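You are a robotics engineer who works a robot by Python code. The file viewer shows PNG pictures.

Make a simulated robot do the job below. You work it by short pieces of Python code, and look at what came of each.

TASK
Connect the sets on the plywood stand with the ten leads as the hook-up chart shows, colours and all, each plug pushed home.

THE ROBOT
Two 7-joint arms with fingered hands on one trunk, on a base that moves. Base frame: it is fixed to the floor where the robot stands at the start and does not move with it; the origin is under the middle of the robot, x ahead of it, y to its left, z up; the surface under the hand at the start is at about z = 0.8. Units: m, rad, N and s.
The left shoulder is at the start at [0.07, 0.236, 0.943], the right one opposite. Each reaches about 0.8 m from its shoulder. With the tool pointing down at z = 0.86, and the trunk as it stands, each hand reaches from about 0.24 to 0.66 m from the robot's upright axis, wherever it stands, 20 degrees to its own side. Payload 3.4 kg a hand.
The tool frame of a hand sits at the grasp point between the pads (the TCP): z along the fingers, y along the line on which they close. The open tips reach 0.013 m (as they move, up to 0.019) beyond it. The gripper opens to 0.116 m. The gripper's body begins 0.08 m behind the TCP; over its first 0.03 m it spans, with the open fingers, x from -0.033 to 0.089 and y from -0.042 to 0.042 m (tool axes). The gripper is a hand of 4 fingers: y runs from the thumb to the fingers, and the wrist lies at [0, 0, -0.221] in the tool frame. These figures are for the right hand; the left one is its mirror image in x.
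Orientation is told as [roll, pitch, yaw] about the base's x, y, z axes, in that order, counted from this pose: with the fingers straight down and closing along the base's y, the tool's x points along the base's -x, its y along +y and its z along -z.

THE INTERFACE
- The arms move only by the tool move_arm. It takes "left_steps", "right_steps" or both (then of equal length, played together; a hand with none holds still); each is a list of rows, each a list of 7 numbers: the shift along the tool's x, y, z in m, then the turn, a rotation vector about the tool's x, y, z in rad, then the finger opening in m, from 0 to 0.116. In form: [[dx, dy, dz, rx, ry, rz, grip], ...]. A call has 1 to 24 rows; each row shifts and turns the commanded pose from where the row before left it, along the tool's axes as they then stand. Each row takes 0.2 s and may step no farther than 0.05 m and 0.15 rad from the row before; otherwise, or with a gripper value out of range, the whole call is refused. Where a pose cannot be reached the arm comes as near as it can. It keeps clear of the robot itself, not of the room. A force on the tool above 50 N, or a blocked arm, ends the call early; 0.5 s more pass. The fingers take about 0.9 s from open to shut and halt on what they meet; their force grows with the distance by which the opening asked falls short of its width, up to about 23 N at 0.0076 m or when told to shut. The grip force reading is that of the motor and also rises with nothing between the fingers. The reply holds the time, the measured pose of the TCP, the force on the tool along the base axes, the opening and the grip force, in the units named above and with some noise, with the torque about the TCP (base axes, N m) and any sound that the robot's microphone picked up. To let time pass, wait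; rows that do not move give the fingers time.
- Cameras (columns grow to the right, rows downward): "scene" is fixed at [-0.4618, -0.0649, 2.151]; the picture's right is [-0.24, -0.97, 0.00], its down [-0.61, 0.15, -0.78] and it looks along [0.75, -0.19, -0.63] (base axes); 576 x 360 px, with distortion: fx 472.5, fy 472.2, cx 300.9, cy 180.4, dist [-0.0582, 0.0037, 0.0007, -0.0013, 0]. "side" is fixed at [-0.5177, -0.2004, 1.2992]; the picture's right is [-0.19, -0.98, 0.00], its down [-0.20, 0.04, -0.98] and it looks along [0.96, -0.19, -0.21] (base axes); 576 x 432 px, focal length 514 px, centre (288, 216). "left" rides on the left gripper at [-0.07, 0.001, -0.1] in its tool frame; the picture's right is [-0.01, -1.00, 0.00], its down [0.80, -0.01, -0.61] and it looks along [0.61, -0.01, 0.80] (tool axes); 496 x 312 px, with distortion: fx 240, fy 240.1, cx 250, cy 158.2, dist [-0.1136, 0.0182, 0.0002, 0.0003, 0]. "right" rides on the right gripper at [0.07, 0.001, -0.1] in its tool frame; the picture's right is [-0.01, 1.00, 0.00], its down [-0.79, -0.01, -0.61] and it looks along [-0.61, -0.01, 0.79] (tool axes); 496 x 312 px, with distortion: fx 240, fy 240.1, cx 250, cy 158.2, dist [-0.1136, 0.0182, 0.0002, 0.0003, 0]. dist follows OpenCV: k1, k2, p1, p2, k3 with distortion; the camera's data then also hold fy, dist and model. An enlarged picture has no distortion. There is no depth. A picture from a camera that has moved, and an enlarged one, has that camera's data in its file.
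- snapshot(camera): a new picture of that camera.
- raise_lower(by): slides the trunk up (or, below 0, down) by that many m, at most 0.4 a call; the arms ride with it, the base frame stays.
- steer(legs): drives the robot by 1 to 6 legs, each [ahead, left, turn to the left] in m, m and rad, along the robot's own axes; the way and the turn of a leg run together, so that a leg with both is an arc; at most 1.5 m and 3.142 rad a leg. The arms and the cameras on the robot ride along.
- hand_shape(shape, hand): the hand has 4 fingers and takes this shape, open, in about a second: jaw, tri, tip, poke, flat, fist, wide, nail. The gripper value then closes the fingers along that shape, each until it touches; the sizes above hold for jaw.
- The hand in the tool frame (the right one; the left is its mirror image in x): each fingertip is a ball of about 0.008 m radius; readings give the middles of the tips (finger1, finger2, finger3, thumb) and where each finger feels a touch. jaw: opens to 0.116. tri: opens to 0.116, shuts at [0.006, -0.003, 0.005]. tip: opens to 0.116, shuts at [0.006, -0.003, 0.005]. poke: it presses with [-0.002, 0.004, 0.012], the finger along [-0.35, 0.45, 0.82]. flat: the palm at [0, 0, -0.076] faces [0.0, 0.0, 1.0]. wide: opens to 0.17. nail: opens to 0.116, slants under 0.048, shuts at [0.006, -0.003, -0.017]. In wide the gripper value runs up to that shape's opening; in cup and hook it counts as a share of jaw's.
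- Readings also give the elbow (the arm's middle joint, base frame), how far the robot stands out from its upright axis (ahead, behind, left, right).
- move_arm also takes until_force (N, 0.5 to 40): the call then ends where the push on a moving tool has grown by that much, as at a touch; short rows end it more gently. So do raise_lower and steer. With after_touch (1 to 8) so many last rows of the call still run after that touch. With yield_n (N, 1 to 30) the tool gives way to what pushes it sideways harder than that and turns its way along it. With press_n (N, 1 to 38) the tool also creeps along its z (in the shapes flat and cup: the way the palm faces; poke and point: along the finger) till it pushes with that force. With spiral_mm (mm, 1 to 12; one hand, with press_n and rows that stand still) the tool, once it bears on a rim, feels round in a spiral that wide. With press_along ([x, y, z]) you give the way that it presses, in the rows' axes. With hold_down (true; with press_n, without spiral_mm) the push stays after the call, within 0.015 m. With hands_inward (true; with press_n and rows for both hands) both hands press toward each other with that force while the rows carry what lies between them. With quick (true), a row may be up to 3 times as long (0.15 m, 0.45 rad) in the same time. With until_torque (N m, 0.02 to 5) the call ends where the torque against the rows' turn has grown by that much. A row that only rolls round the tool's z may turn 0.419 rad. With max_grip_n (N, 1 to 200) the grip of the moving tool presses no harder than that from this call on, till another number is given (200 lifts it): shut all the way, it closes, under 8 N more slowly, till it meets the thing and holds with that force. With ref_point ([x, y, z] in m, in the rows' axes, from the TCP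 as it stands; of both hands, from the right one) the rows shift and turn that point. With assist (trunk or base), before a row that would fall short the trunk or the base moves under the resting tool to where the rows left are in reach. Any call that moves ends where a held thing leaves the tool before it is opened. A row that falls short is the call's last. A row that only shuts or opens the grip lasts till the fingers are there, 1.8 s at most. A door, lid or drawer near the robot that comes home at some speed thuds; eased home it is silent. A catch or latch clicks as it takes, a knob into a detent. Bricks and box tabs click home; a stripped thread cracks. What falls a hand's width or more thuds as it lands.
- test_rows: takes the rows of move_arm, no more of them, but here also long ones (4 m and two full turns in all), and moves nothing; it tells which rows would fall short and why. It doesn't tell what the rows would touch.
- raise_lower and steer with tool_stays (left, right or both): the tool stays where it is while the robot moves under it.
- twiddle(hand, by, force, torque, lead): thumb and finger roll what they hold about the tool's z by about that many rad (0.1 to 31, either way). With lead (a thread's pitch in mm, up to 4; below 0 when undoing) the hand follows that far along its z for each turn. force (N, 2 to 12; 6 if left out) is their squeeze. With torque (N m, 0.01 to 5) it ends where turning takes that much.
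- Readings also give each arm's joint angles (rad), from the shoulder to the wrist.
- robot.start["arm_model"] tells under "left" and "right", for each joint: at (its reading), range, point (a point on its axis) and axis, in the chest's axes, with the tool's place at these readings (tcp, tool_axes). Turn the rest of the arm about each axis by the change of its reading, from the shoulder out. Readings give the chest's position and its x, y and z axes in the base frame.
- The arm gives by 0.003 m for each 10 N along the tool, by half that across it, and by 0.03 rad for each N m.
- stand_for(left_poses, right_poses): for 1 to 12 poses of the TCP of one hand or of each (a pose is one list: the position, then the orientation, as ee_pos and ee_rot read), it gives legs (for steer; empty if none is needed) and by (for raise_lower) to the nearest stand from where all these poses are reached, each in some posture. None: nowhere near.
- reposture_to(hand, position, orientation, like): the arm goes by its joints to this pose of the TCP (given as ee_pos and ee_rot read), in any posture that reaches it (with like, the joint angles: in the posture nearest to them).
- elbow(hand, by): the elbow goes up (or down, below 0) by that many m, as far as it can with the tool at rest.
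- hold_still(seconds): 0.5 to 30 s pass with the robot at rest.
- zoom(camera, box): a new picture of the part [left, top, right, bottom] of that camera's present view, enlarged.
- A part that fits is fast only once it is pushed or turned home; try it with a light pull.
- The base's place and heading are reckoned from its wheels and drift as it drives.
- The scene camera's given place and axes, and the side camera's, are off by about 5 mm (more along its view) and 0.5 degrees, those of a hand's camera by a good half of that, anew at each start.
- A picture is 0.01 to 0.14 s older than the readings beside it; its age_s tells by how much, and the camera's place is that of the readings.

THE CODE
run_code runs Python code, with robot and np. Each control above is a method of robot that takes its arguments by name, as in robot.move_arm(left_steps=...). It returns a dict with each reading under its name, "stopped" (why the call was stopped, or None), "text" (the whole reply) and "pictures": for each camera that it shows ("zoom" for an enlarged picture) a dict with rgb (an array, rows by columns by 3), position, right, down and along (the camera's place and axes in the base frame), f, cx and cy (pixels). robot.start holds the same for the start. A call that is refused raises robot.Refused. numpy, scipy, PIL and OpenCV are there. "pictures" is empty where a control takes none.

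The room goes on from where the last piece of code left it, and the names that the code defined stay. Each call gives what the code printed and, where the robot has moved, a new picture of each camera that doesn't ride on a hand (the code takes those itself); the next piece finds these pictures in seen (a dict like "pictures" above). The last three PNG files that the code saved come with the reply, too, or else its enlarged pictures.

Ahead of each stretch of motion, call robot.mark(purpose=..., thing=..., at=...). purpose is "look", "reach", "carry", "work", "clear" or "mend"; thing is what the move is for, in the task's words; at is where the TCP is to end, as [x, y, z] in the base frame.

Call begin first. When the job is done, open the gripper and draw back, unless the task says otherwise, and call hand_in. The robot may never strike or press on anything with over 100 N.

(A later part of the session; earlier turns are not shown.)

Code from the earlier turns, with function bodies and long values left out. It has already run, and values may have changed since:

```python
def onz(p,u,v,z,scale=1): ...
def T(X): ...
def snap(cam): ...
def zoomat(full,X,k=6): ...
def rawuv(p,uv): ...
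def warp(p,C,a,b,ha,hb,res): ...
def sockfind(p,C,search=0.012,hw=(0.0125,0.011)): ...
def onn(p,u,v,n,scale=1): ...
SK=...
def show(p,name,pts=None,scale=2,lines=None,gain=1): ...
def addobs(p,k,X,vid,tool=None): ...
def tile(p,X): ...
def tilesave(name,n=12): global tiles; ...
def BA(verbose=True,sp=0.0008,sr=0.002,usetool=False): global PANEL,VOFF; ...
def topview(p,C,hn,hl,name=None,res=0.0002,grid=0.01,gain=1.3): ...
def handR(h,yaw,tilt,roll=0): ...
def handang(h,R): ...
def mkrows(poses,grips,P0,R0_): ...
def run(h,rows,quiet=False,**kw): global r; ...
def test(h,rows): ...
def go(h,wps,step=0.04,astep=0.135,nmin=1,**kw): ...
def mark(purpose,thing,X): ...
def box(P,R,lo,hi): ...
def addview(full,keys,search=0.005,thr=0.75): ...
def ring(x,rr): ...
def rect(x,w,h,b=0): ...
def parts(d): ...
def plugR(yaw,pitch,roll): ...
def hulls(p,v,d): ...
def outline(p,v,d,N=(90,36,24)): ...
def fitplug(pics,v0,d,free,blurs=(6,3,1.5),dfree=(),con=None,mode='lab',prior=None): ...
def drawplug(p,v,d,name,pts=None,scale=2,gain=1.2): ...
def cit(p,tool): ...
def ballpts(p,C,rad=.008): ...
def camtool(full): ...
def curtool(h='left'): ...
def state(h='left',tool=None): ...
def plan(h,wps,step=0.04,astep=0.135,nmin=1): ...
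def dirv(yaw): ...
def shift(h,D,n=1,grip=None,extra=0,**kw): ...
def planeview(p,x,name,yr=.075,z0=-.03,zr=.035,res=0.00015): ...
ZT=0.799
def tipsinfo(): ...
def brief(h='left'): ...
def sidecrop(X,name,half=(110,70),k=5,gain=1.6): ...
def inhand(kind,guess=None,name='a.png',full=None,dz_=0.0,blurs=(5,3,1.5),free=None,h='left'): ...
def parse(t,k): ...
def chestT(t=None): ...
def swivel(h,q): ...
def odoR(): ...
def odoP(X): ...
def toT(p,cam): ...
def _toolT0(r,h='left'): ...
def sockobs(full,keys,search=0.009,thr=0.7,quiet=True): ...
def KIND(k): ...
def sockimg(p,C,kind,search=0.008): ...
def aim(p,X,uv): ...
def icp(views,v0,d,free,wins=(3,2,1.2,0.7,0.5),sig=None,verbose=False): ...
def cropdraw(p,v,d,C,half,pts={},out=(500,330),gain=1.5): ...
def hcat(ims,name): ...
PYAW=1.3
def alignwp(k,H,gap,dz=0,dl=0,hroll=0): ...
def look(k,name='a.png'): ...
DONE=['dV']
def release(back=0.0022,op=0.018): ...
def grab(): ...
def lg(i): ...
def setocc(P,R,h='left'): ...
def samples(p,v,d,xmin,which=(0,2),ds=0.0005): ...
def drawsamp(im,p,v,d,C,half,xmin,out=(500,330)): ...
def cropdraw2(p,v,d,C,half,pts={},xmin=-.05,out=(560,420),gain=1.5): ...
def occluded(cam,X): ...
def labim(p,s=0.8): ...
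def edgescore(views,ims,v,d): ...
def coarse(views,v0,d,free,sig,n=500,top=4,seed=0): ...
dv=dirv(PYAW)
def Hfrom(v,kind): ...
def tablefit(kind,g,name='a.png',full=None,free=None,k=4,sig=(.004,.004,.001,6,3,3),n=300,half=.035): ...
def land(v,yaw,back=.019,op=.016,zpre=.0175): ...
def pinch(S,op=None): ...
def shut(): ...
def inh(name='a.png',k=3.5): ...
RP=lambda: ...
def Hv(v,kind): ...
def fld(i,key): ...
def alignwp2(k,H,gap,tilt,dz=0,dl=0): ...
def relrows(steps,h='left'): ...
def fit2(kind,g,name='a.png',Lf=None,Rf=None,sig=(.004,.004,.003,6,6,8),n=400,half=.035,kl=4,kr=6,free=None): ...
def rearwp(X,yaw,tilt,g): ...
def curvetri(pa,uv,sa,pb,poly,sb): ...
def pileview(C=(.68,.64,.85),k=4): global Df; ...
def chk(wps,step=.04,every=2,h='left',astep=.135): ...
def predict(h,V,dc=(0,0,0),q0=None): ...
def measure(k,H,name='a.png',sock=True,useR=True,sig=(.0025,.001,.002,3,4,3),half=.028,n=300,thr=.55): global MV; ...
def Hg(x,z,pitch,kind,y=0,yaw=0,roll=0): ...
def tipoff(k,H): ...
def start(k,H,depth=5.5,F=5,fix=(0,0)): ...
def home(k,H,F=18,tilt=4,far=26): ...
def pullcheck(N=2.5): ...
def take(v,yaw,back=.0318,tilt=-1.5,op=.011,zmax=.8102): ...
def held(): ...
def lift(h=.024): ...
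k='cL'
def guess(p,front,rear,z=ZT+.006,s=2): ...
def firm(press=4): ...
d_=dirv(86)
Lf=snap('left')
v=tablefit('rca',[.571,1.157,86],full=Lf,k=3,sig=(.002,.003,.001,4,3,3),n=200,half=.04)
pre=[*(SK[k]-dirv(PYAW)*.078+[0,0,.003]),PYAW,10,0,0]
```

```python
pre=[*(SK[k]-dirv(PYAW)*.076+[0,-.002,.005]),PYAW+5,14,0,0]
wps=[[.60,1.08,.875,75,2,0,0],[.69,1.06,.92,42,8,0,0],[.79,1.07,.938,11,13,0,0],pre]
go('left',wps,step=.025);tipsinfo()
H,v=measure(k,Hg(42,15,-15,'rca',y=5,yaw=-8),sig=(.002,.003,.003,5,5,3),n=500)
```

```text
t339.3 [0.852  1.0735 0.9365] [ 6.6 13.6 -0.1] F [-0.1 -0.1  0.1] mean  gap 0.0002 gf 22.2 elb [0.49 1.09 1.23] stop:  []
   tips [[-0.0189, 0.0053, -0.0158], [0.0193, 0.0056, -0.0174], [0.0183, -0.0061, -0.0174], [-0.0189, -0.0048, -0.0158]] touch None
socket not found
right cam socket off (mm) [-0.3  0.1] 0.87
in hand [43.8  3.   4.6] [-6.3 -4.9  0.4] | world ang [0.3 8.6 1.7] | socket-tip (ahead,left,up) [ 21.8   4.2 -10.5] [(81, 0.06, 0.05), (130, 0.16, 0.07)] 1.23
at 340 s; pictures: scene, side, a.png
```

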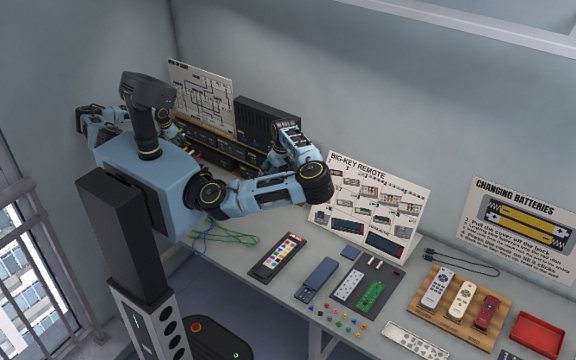

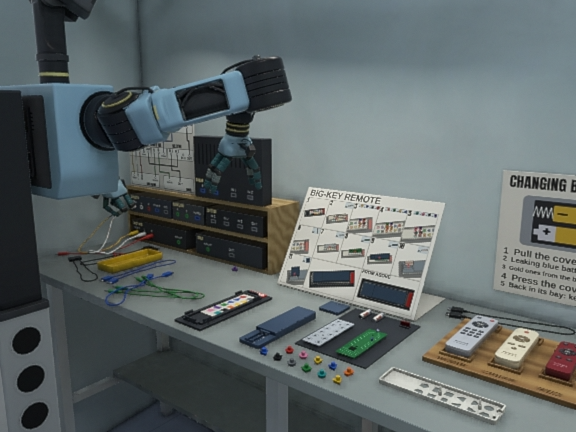

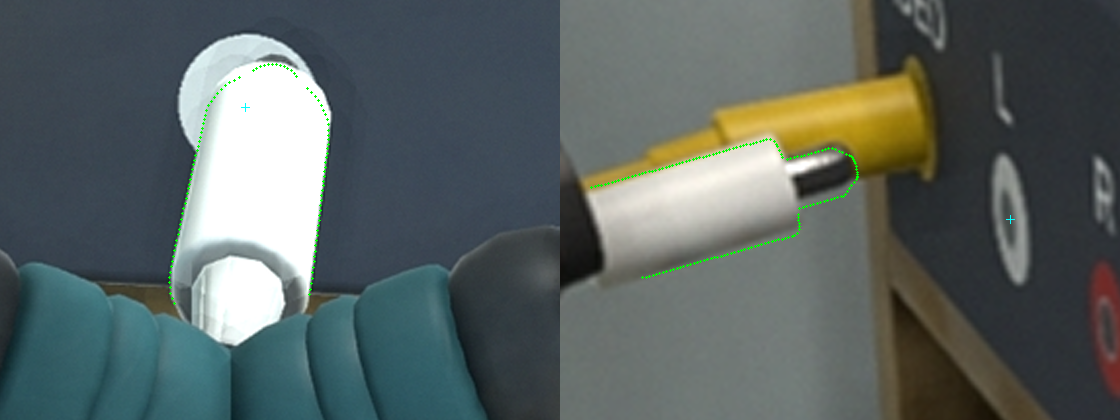

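```python
w=alignwp(k,H,.005);print(np.round(w,4));mark('carry','white lead to converter L socket',w)
go('left',[w],step=.008,astep=.05)
H,v=measure(k,H,sock=False,sig=(.001,.001,.001,2,2,3),n=120)
```

```text
[0.8683 1.0771 0.9341 7.5663 4.9271 0.     0.    ]
t341.0 [0.8672 1.0777 0.9343] [ 7.3  5.1 -0. ] F [ 0.3  0.1 -0.3] mean  gap 0.0002 gf 21.8 elb [0.53 1.08 1.21] stop:  []
in hand [45.4  2.8  4.7] [-5.7 -3.9  0.4] | world ang [1.6 1.1 0.9] | socket-tip (ahead,left,up) [ 4.4 -0.9 -0.6] [(110, 0.05, 0.0), (113, 0.12, 0.04)] 1.39
at 341 s; pictures: scene, side, a.png
```

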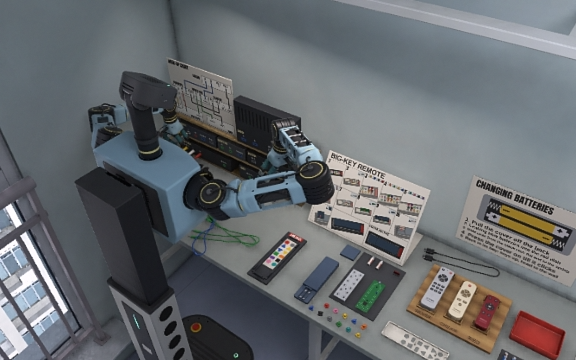

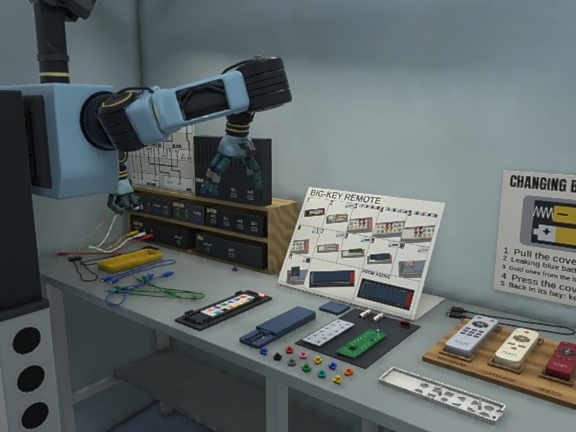

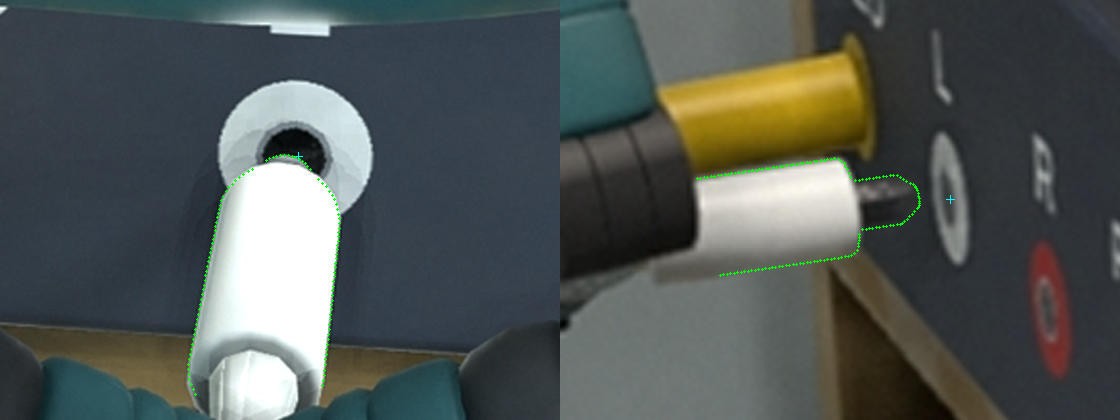

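```python
mark('work','white plug into converter L socket',state()[0]+dv*.014)
o=start(k,H,depth=6.5,F=6,fix=(.3,0));look(k,'b.png')
if o[0]<-3:
    p0=state()[0];run('left',relrows([(2.5,0,0,0)]*6),until_force=14);tipsinfo();print('went',np.round((state()[0]-p0)*1000,1))
    look(k)
```

```text
before start [ 4.4 -0.9 -0.5] 1.1
t342.5 [0.8753 1.0773 0.9345] [7.4 5.1 0. ] F [-5.4 -0.8 -0.4] mean  gap 0.0002 gf 21.7 elb [0.54 1.06 1.21] stop:  []
after start [-3.6 -0.4 -0.6] 1.1
   tips [[-0.0189, 0.0053, -0.0158], [0.0193, 0.0056, -0.0174], [0.0183, -0.0061, -0.0174], [-0.0189, -0.0048, -0.0158]] touch None
t344.7 [0.8831 1.078  0.9343] [7.3 5.4 0.1] F [-11.9  -1.5   0.5] mean  gap 0.0002 gf 22.0 elb [0.55 1.06 1.21] stop: stopped in row 6 (left hand): the force on the tool changed by as much as was asked; the c ['heard: snap']
   tips [[-0.0189, 0.0053, -0.0158], [0.0193, 0.0056, -0.0174], [0.0183, -0.0061, -0.0174], [-0.0189, -0.0048, -0.0158]] touch None
went [ 7.8  0.7 -0.1]
at 345 s; pictures: scene, side, b.png, a.png
```

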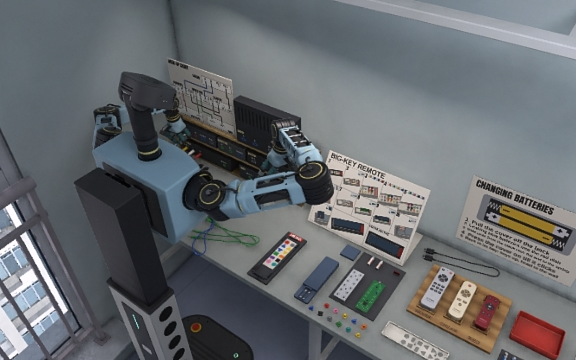

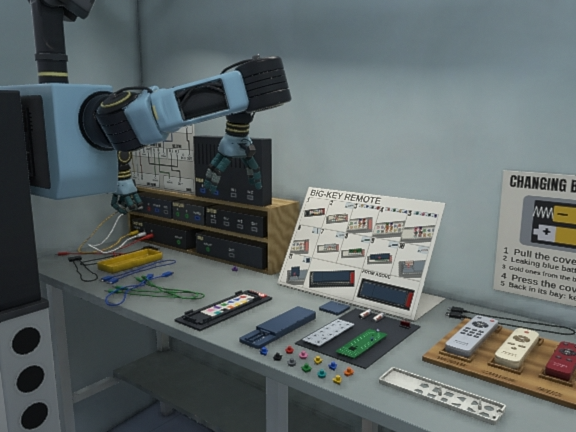

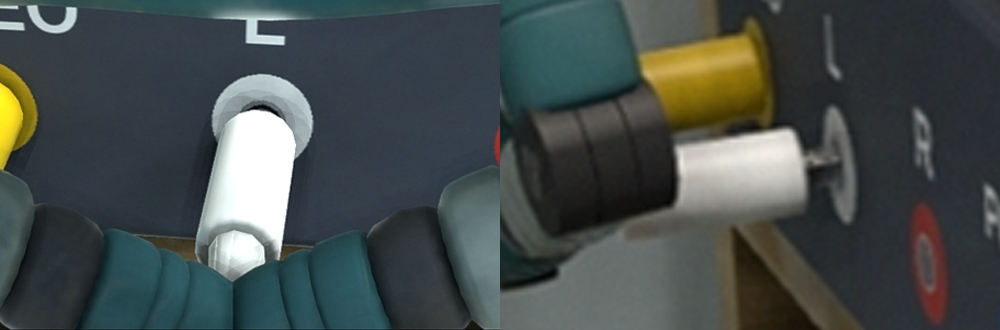

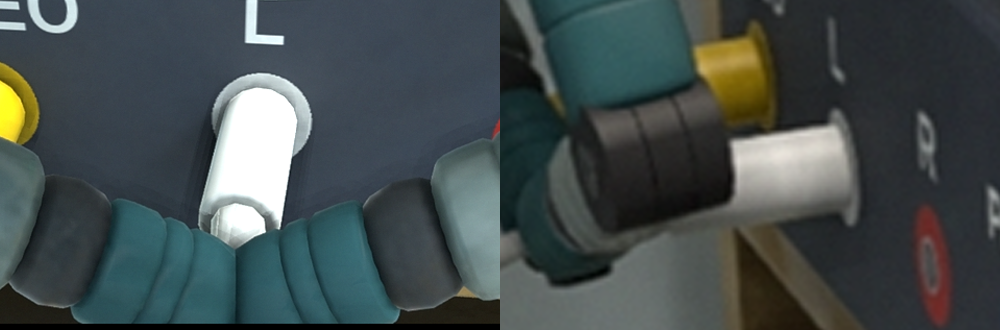

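```python
pullcheck()
mark('clear','white lead',state()[0]+[-.03,0,.04])
release(back=.001,op=.016);brief();DONE.append(k)
Df=snap('side');dz=zoomat(Df,np.array([.72,1.08,.83]),6);show(dz,'b.png',scale=1.7,gain=1.6)
Rf=snap('right');pr=zoomat(Rf,np.array([.78,1.06,.85]),3);show(pr,'a.png',scale=2,gain=1.4)
```

```text
t345.3 [0.882  1.0773 0.9338] [7.4 5.1 0.1] F [-6.   0.7 -0.2] mean  gap 0.0002 gf 22.2 elb [0.55 1.06 1.21] stop:  []
t346.6 [0.8818 1.0771 0.9338] [7.4 5.  0.1] F [ 2.4 -0.2 -0.2] mean [0.4 0.1 0.3] gap 0.0002 gf 22.0 elb [0.54 1.06 1.21] stop:  []
pull 0.4 N, gave -1.4 mm
t347.7 [0.882  1.0772 0.9338] [7.4 5.1 0.1] F [ 0.3 -0.9 -0.1] mean  gap 0.0173 gf 0.0 elb [0.54 1.07 1.21] stop:  []
at 348 s; pictures: scene, side, b.png, a.png
```

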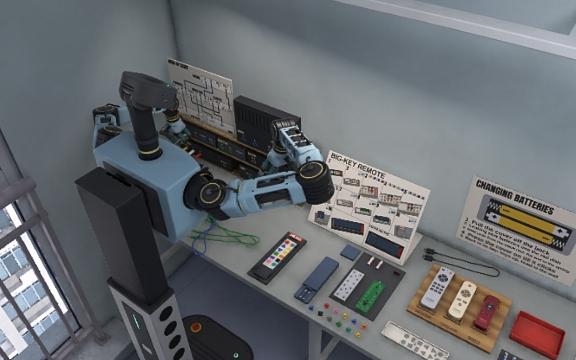

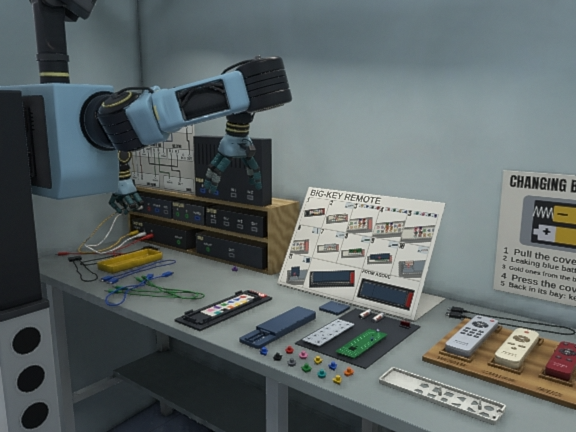

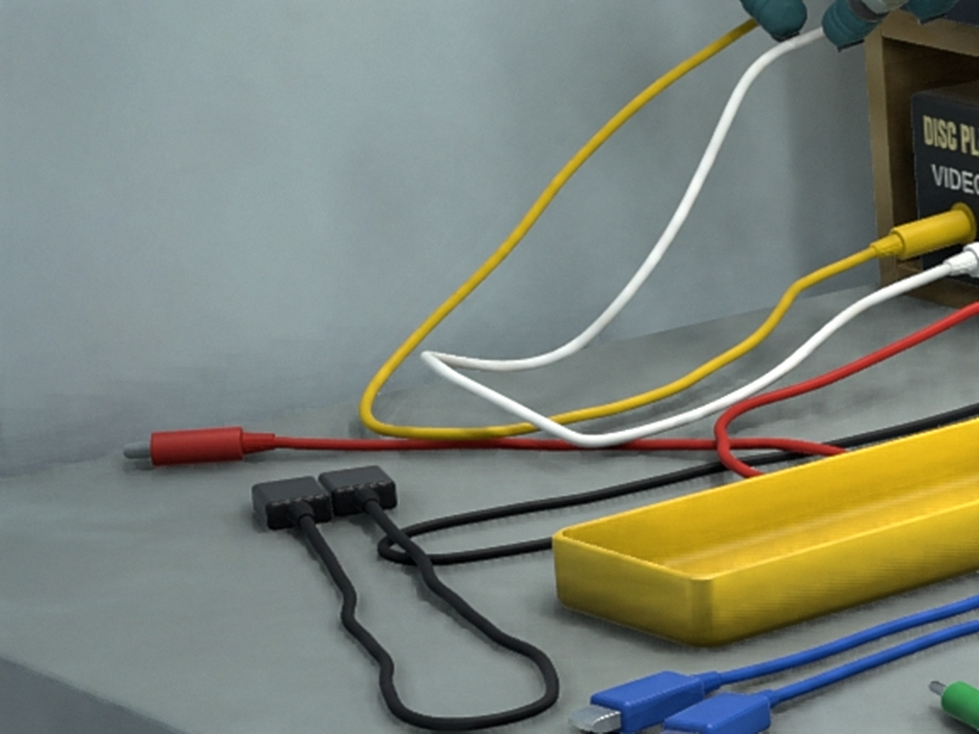

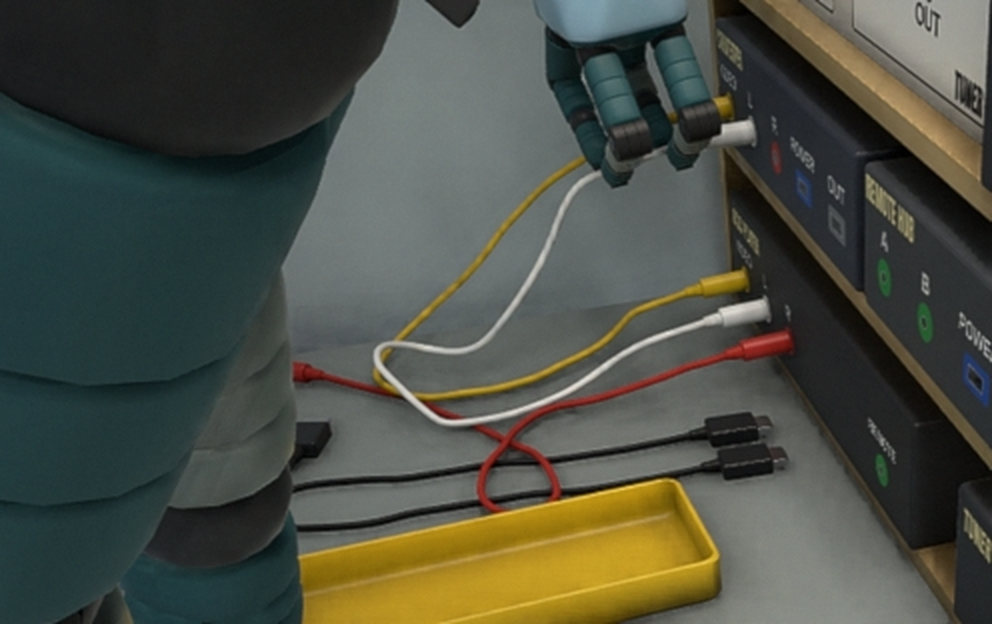

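```python
A=onz(dz,152,449,.805,1.7);B=onz(dz,243,443,.805,1.7);print(A,B)
wps=[[.862,1.072,.968,8,4,0,.016],[.77,1.05,.97,60,0,0,.014],[.68,1.08,.925,120,0,0,.012],[.662,1.112,.866,138,0,0,.011]]
mark('reach','red lead, second plug',[.67,1.13,.81])
go('left',wps,step=.033)
Lf=snap('left');show(Lf,'a.png',scale=2,gain=1.4)
topview(Lf,[.67,1.115,ZT+.003],.08,.09,'b.png',res=.00025)
```

```text
[0.6356 1.1518 0.805 ] [0.6588 1.1356 0.805 ]
t352.8 [0.6584 1.1175 0.8663] [137.8  -0.1  -0.1] F [ 0.7  0.2 -0.4] mean  gap 0.0121 gf 0.0 elb [0.43 1.1  1.25] stop:  []
at 353 s; pictures: scene, side, a.png, b.png
```

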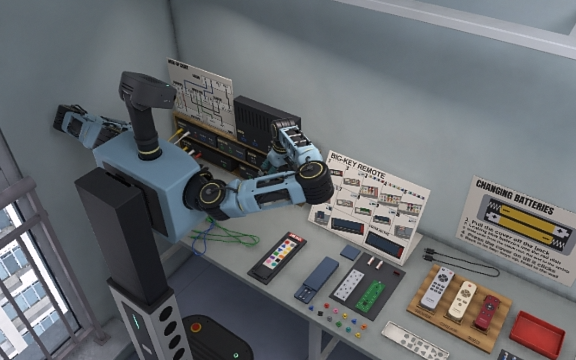

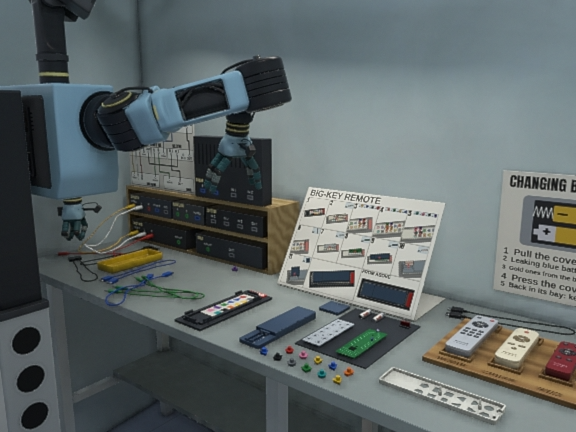

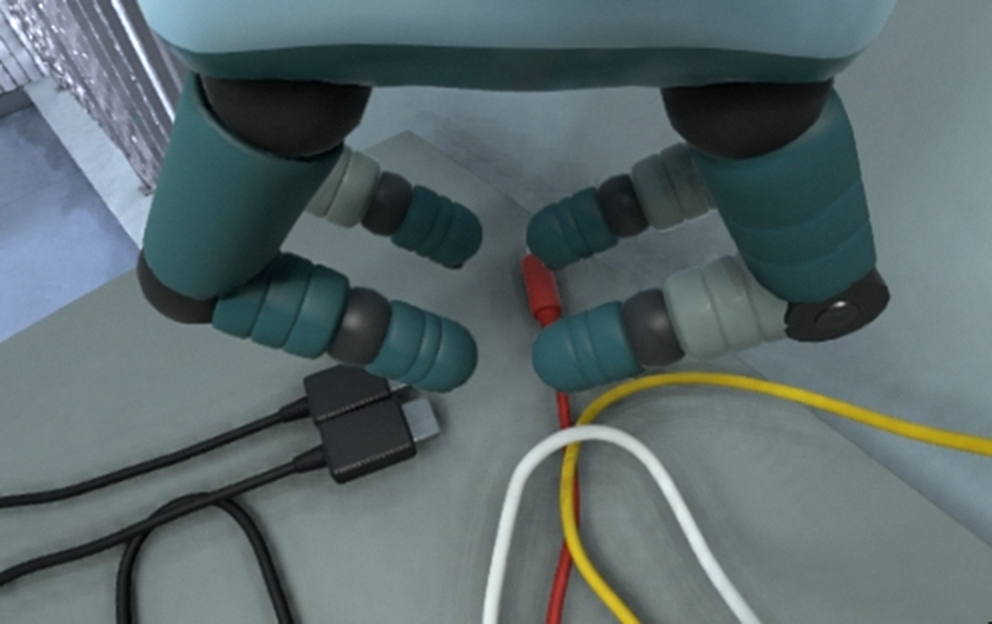

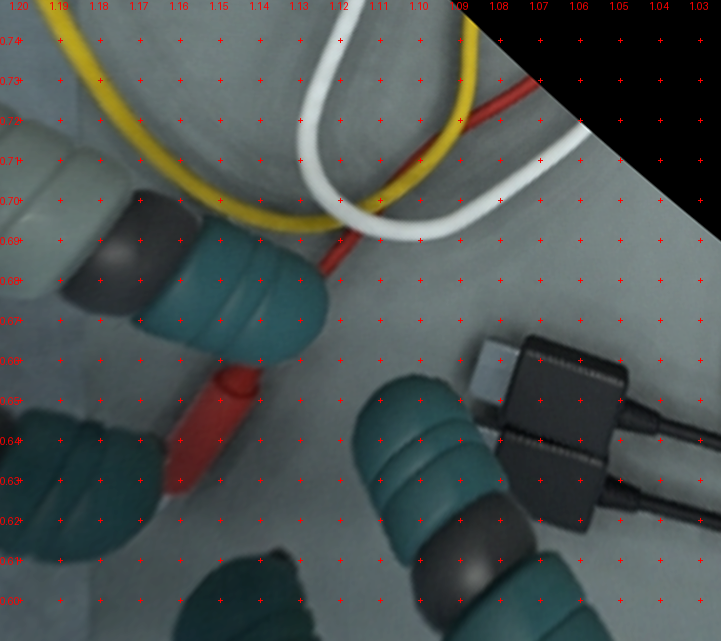

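```python
v=tablefit('rca',[.632,1.161,146],full=Lf,k=4,sig=(.003,.003,.001,4,3,3))
S=v[:3]-.0445*dirv(v[3]);print(S)
mark('reach','red lead, second plug',[S[0],S[1],.81])
go('left',[[S[0],S[1]-.002,ZT+.036,133,-11,0,.010],[S[0],S[1],ZT+.0175,132,-15,0,.010]],step=.012,astep=.07)
pinch(S);tipsinfo();inh('b.png',1.8)
```

```text
on table [  0.6342   1.159    0.805  145.1632   0.       0.    ] [(116, 0.08, 0.05)] 0.65
[0.6708 1.1336 0.805 ]
t354.5 [0.6737 1.1328 0.8152] [132.2 -15.1  -0.2] F [-0.4 -0.   0.2] mean  gap 0.0112 gf 0.0 elb [0.44 1.1  1.23] stop:  []
t356.5 [0.6675 1.1327 0.8076] [132.2 -15.1  -0.2] F [0.4 1.5 1.5] mean  gap 0.0109 gf 0.0 elb [0.43 1.1  1.23] stop: stopped in row 6 (left hand): the force on the tool changed by as much as was asked; the c []
   tips [[-0.0192, 0.0141, -0.0176], [0.0188, 0.0117, -0.0174], [0.0193, -0.013, -0.0173], [-0.019, -0.0129, -0.0173]] touch [None, [0.023, 0.0101, -0.0097], [0.0236, -0.0098, -0.0085], None]
at 356 s; pictures: scene, side, a.png, b.png
```

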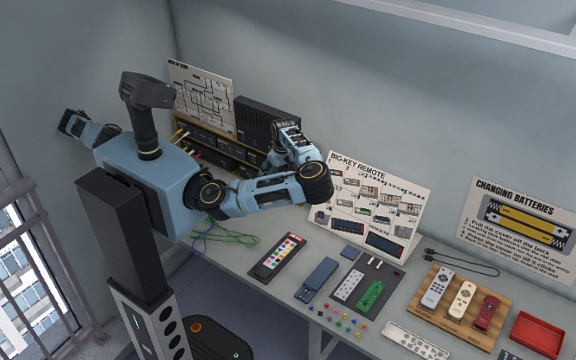

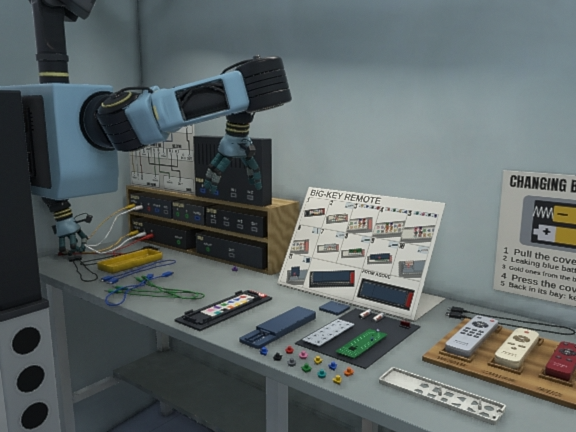

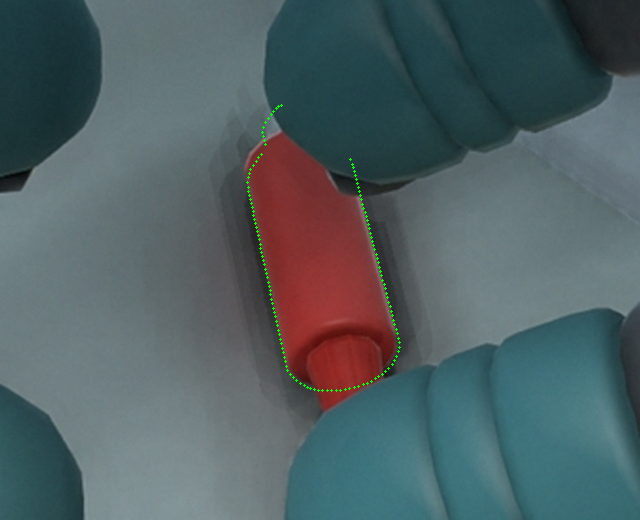

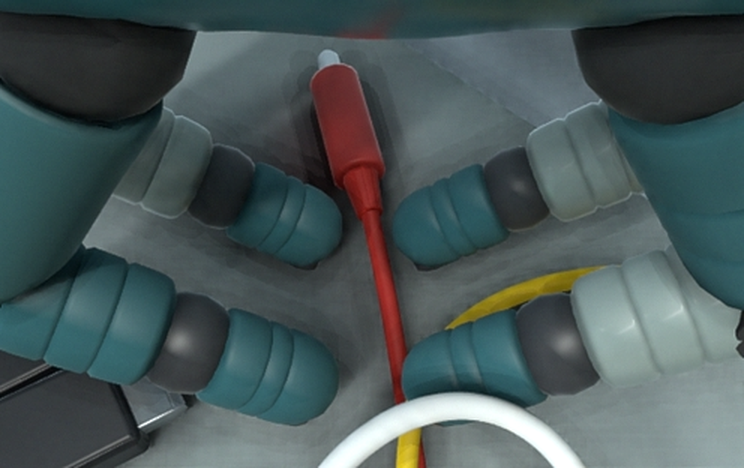

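```python
shift('left',[0,0,0],n=1,grip=0.0,press_n=2,max_grip_n=16,extra=1);tipsinfo()
mark('carry','red lead, second plug, into the open',[.626,1.12,.811])
go('left',[[.655,1.128,.812,140,-15,0,0],[.625,1.12,.811,157,-14,0,0]],step=.012,astep=.08)
inh('b.png',1.8)
```

```text
t357.7 [0.6678 1.1354 0.8084] [132.1 -15.   -0.1] F [-0.2 -0.4  1.3] mean [0.5 0.4 3.3] gap 0.0 gf 16.1 elb [0.44 1.1  1.23] stop:  []
   tips [[-0.0191, 0.007, -0.015], [0.0191, 0.0051, -0.0168], [0.0197, -0.0077, -0.017], [-0.0195, -0.004, -0.0163]] touch [None, [0.023, 0.002, -0.0117], [0.0226, -0.0032, -0.0143], None]
t360.9 [0.6249 1.1193 0.8103] [157.  -14.    0.1] F [-0.7  0.2 -1.1] mean  gap 0.0 gf 15.8 elb [0.41 1.1  1.26] stop:  []
at 363 s; pictures: scene, side, b.png
```

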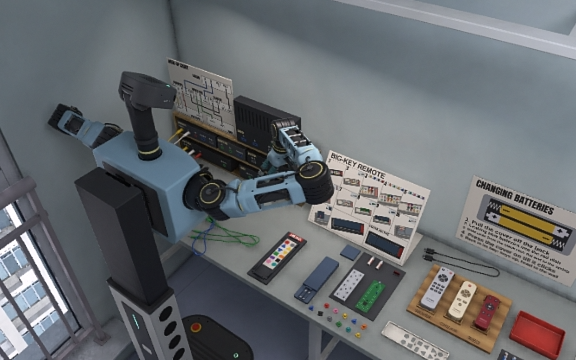

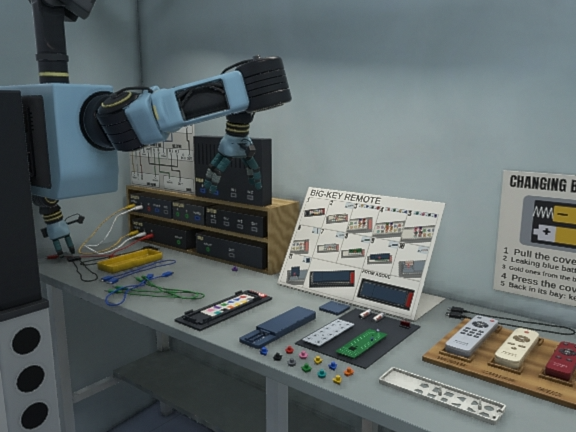

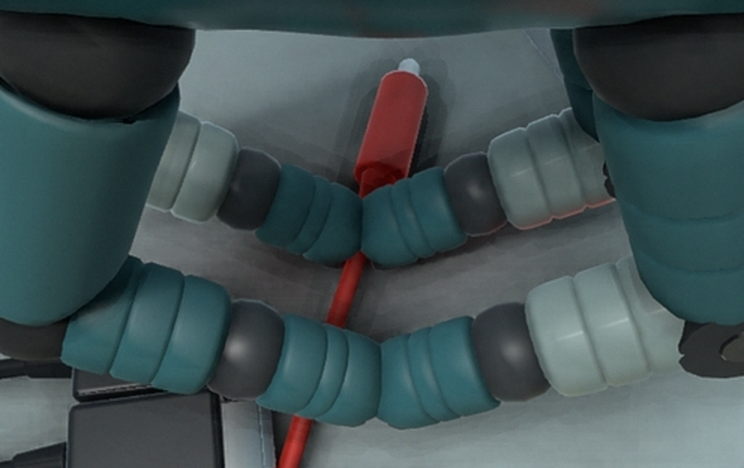

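```python
go('left',[[.621,1.131,.8105,151,-13,0,0]],step=.012,astep=.08)
shift('left',[0,0,0],n=1,grip=.009)
Lf=snap('left');v=tablefit('rca',[.587,1.152,147],full=Lf,k=3,sig=(.003,.003,.001,5,3,3),n=300,half=.04)
topview(Lf,[.63,1.125,ZT+.003],.06,.06,'b.png',res=.0002)
```

```text
t367.1 [0.6208 1.1315 0.8102] [151.  -13.1  -0.2] F [-1.3  0.  -0.3] mean  gap 0.0 gf 16.4 elb [0.42 1.11 1.26] stop:  []
t369.5 [0.6208 1.1315 0.8102] [151.  -13.   -0.2] F [ 0.3  0.5 -0.2] mean [-0.2  0.1 -0. ] gap 0.0092 gf 0.1 elb [0.42 1.11 1.26] stop:  []
on table [  0.5896   1.1559   0.805  142.1941   0.       0.    ] [(158, 0.1, 0.09)] 0.7
at 370 s; pictures: scene, side, a.png, b.png
```

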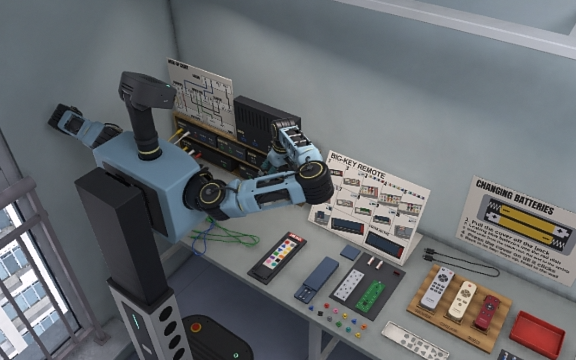

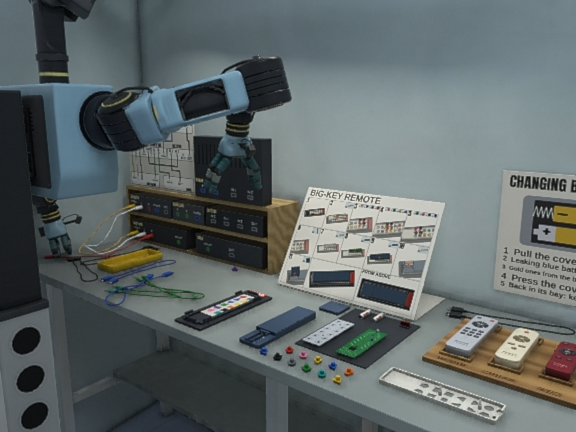

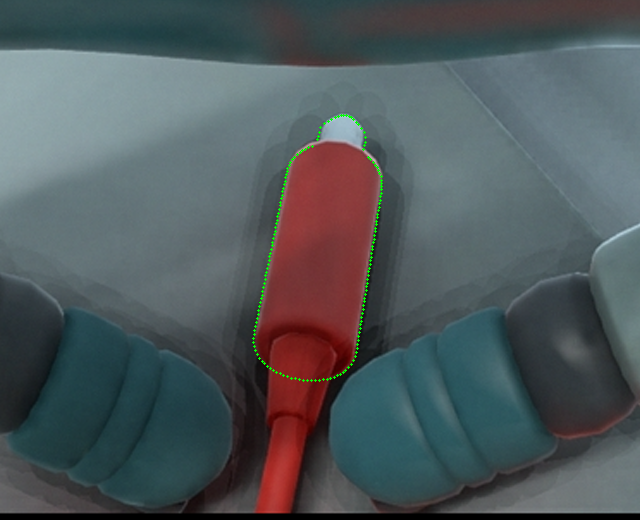

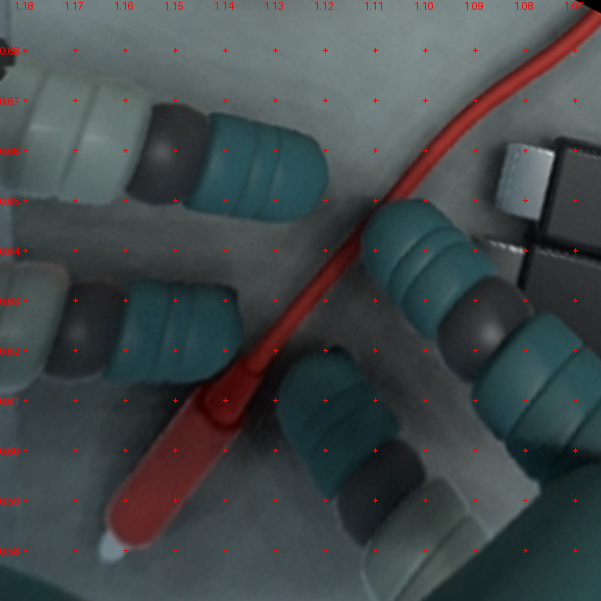

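```python
import time
Lf=snap('left');show(Lf,'a.png',scale=2.2)
Sf=snap('scene');show(Sf,'b.png',scale=2)
brief();print(RP())
```

```text
t369.5 [0.6208 1.1315 0.8102] [151.  -13.   -0.2] F [ 0.3  0.5 -0.2] mean [-0.2  0.1 -0. ] gap 0.0092 gf 0.1 elb [0.42 1.11 1.26] stop:  []
[0.6534 1.1134 0.8178]
at 370 s; pictures: a.png, b.png
```

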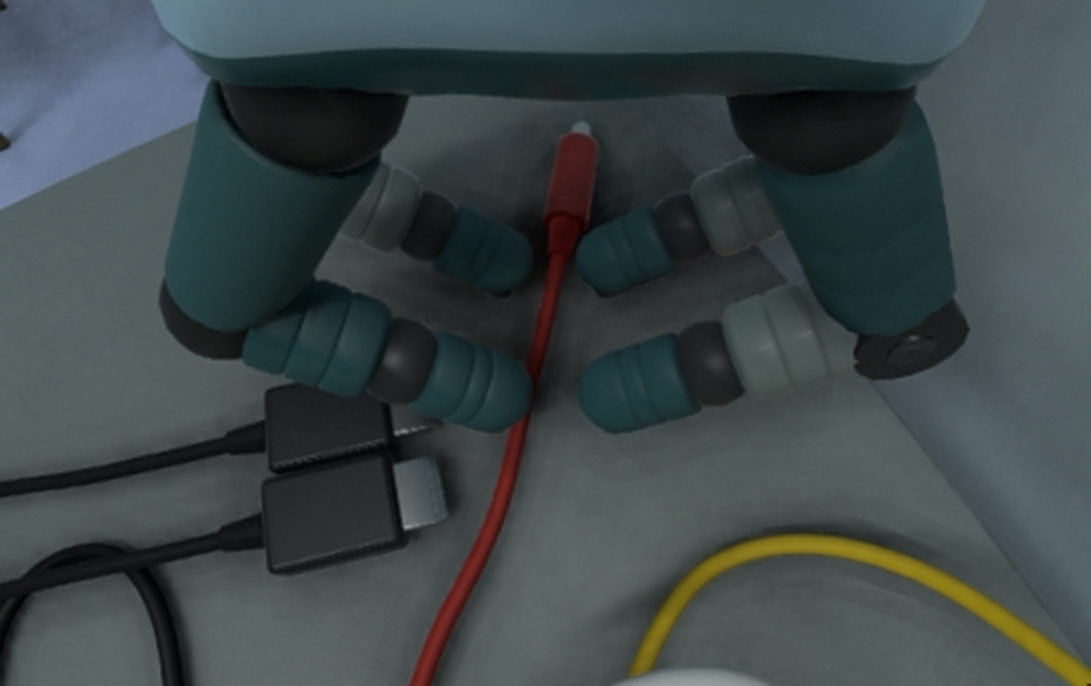

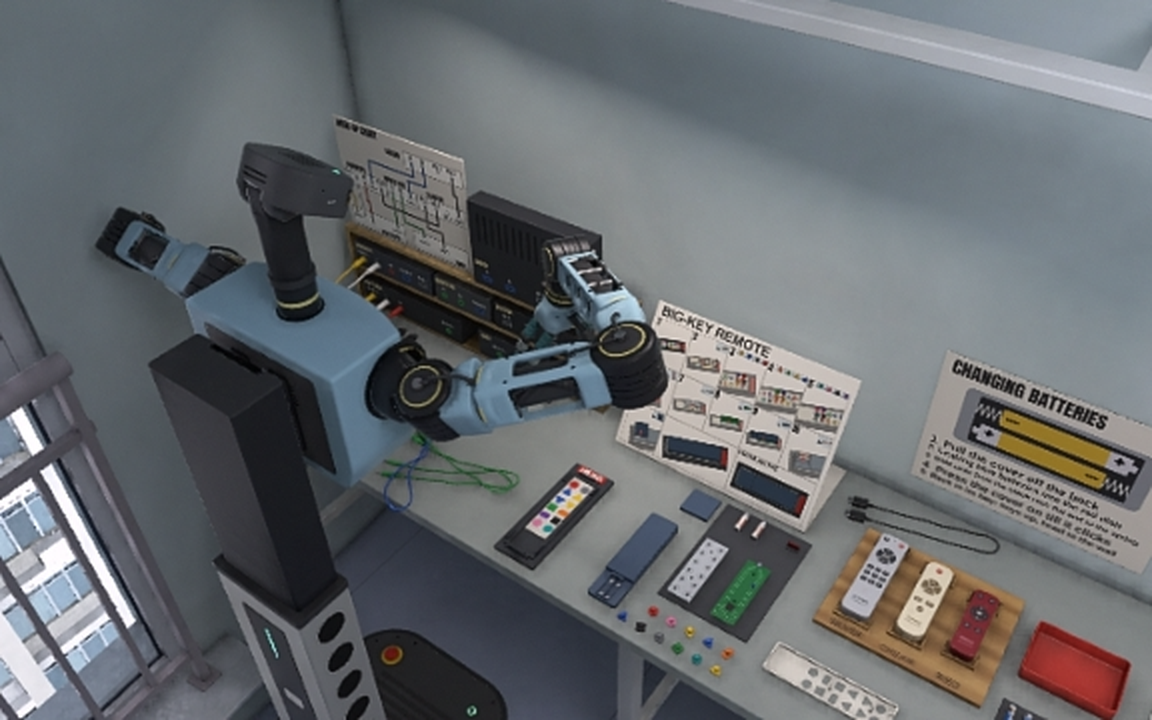

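```python
S=np.array([0.6245,1.1290,0.81])
mark('reach','second red plug',S)
go('left',[[S[0],S[1],.8125,143.5,-3,0,.009]],step=.004,astep=.06,until_force=5)
pinch(S);print(RP());tipsinfo()
Lf=snap('left');show(Lf,'a.png',scale=2.2)
```

```text
t370.9 [0.6234 1.129  0.812 ] [143.8  -3.1   0.2] F [0. 0. 0.] mean  gap 0.0088 gf 0.0 elb [0.43 1.1  1.25] stop:  []
t372.6 [0.6246 1.1294 0.806 ] [143.7  -2.9   0.1] F [0.9 0.8 2.3] mean  gap 0.0087 gf 0.0 elb [0.43 1.11 1.24] stop: stopped in row 5 (left hand): the force on the tool changed by as much as was asked; the c []
[0.6552 1.1069 0.8069]
   tips [[-0.0192, 0.0121, -0.0164], [0.019, 0.0118, -0.018], [0.0184, -0.0127, -0.0174], [-0.0193, -0.0126, -0.0172]] touch [None, [0.0237, 0.01, -0.009], [0.0225, -0.009, -0.0093], None]
at 373 s; pictures: scene, side, a.png
```

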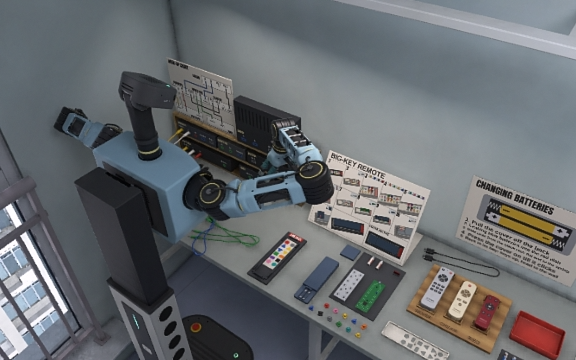

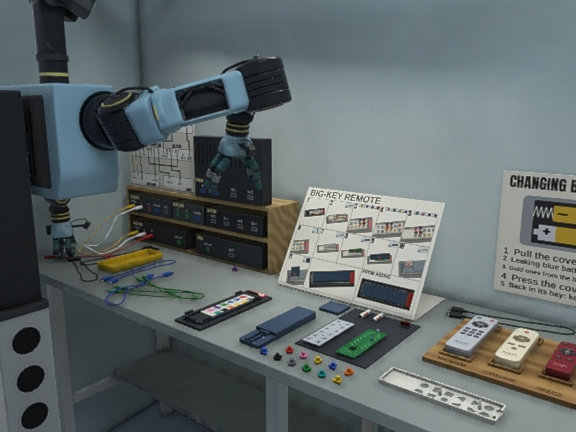

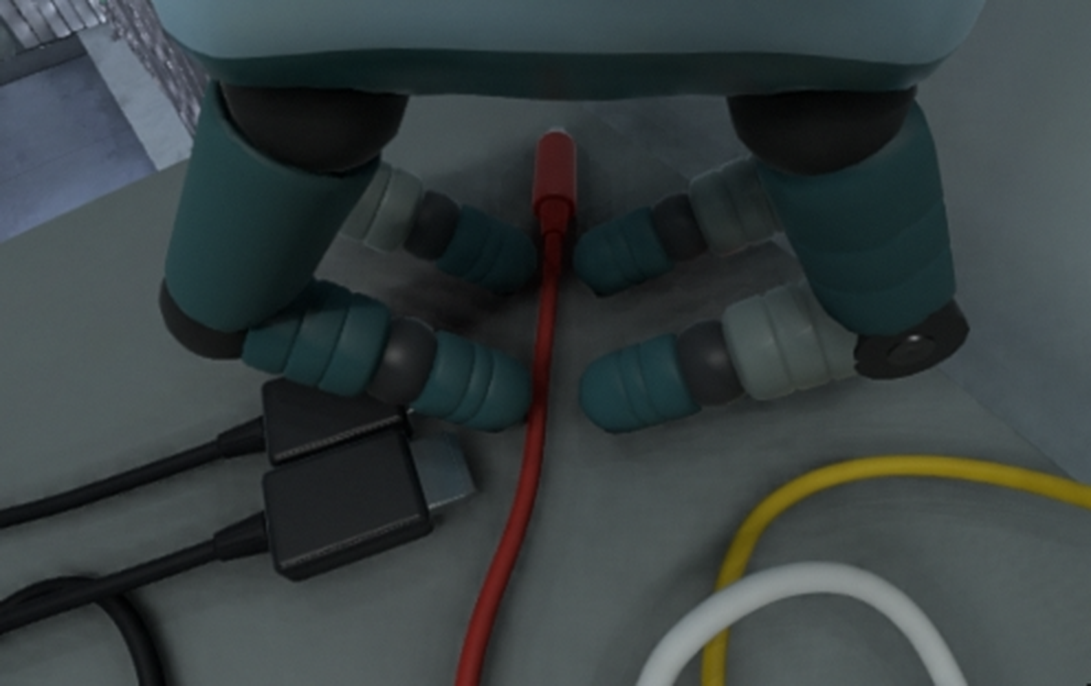

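```python
shift('left',[0,0,0],n=1,grip=0,press_n=3,max_grip_n=22,extra=2);tipsinfo()
p,a=state();mark('carry','second red plug',[0.85,1.036,.933])
shift('left',[0,0,.028],n=4);tipsinfo();inh('a.png',2.5)
Lf=snap('left');show(Lf,'b.png',scale=2)
Rf=snap('right');show(zoomat(Rf,np.array([.78,1.04,.82]),2),'c.png',scale=2,gain=1.4)
```

```text
t374.1 [0.6248 1.1294 0.8062] [143.7  -2.9   0.1] F [-0.1  0.9  1.8] mean [-0.3 -0.2  3.5] gap 0.0002 gf 21.6 elb [0.43 1.11 1.24] stop:  []
   tips [[-0.0192, 0.0061, -0.0155], [0.0188, 0.0059, -0.0173], [0.0194, -0.005, -0.0172], [-0.0191, -0.0042, -0.017]] touch None
t375.4 [0.6259 1.1291 0.835 ] [143.7  -3.    0.1] F [ 0.4 -0.3  0. ] mean  gap 0.0002 gf 22.4 elb [0.42 1.1  1.26] stop:  []
   tips [[-0.0192, 0.0061, -0.0155], [0.0188, 0.0059, -0.0173], [0.0194, -0.005, -0.0172], [-0.0191, -0.0042, -0.017]] touch None
at 375 s; pictures: scene, side, a.png, b.png, c.png
```

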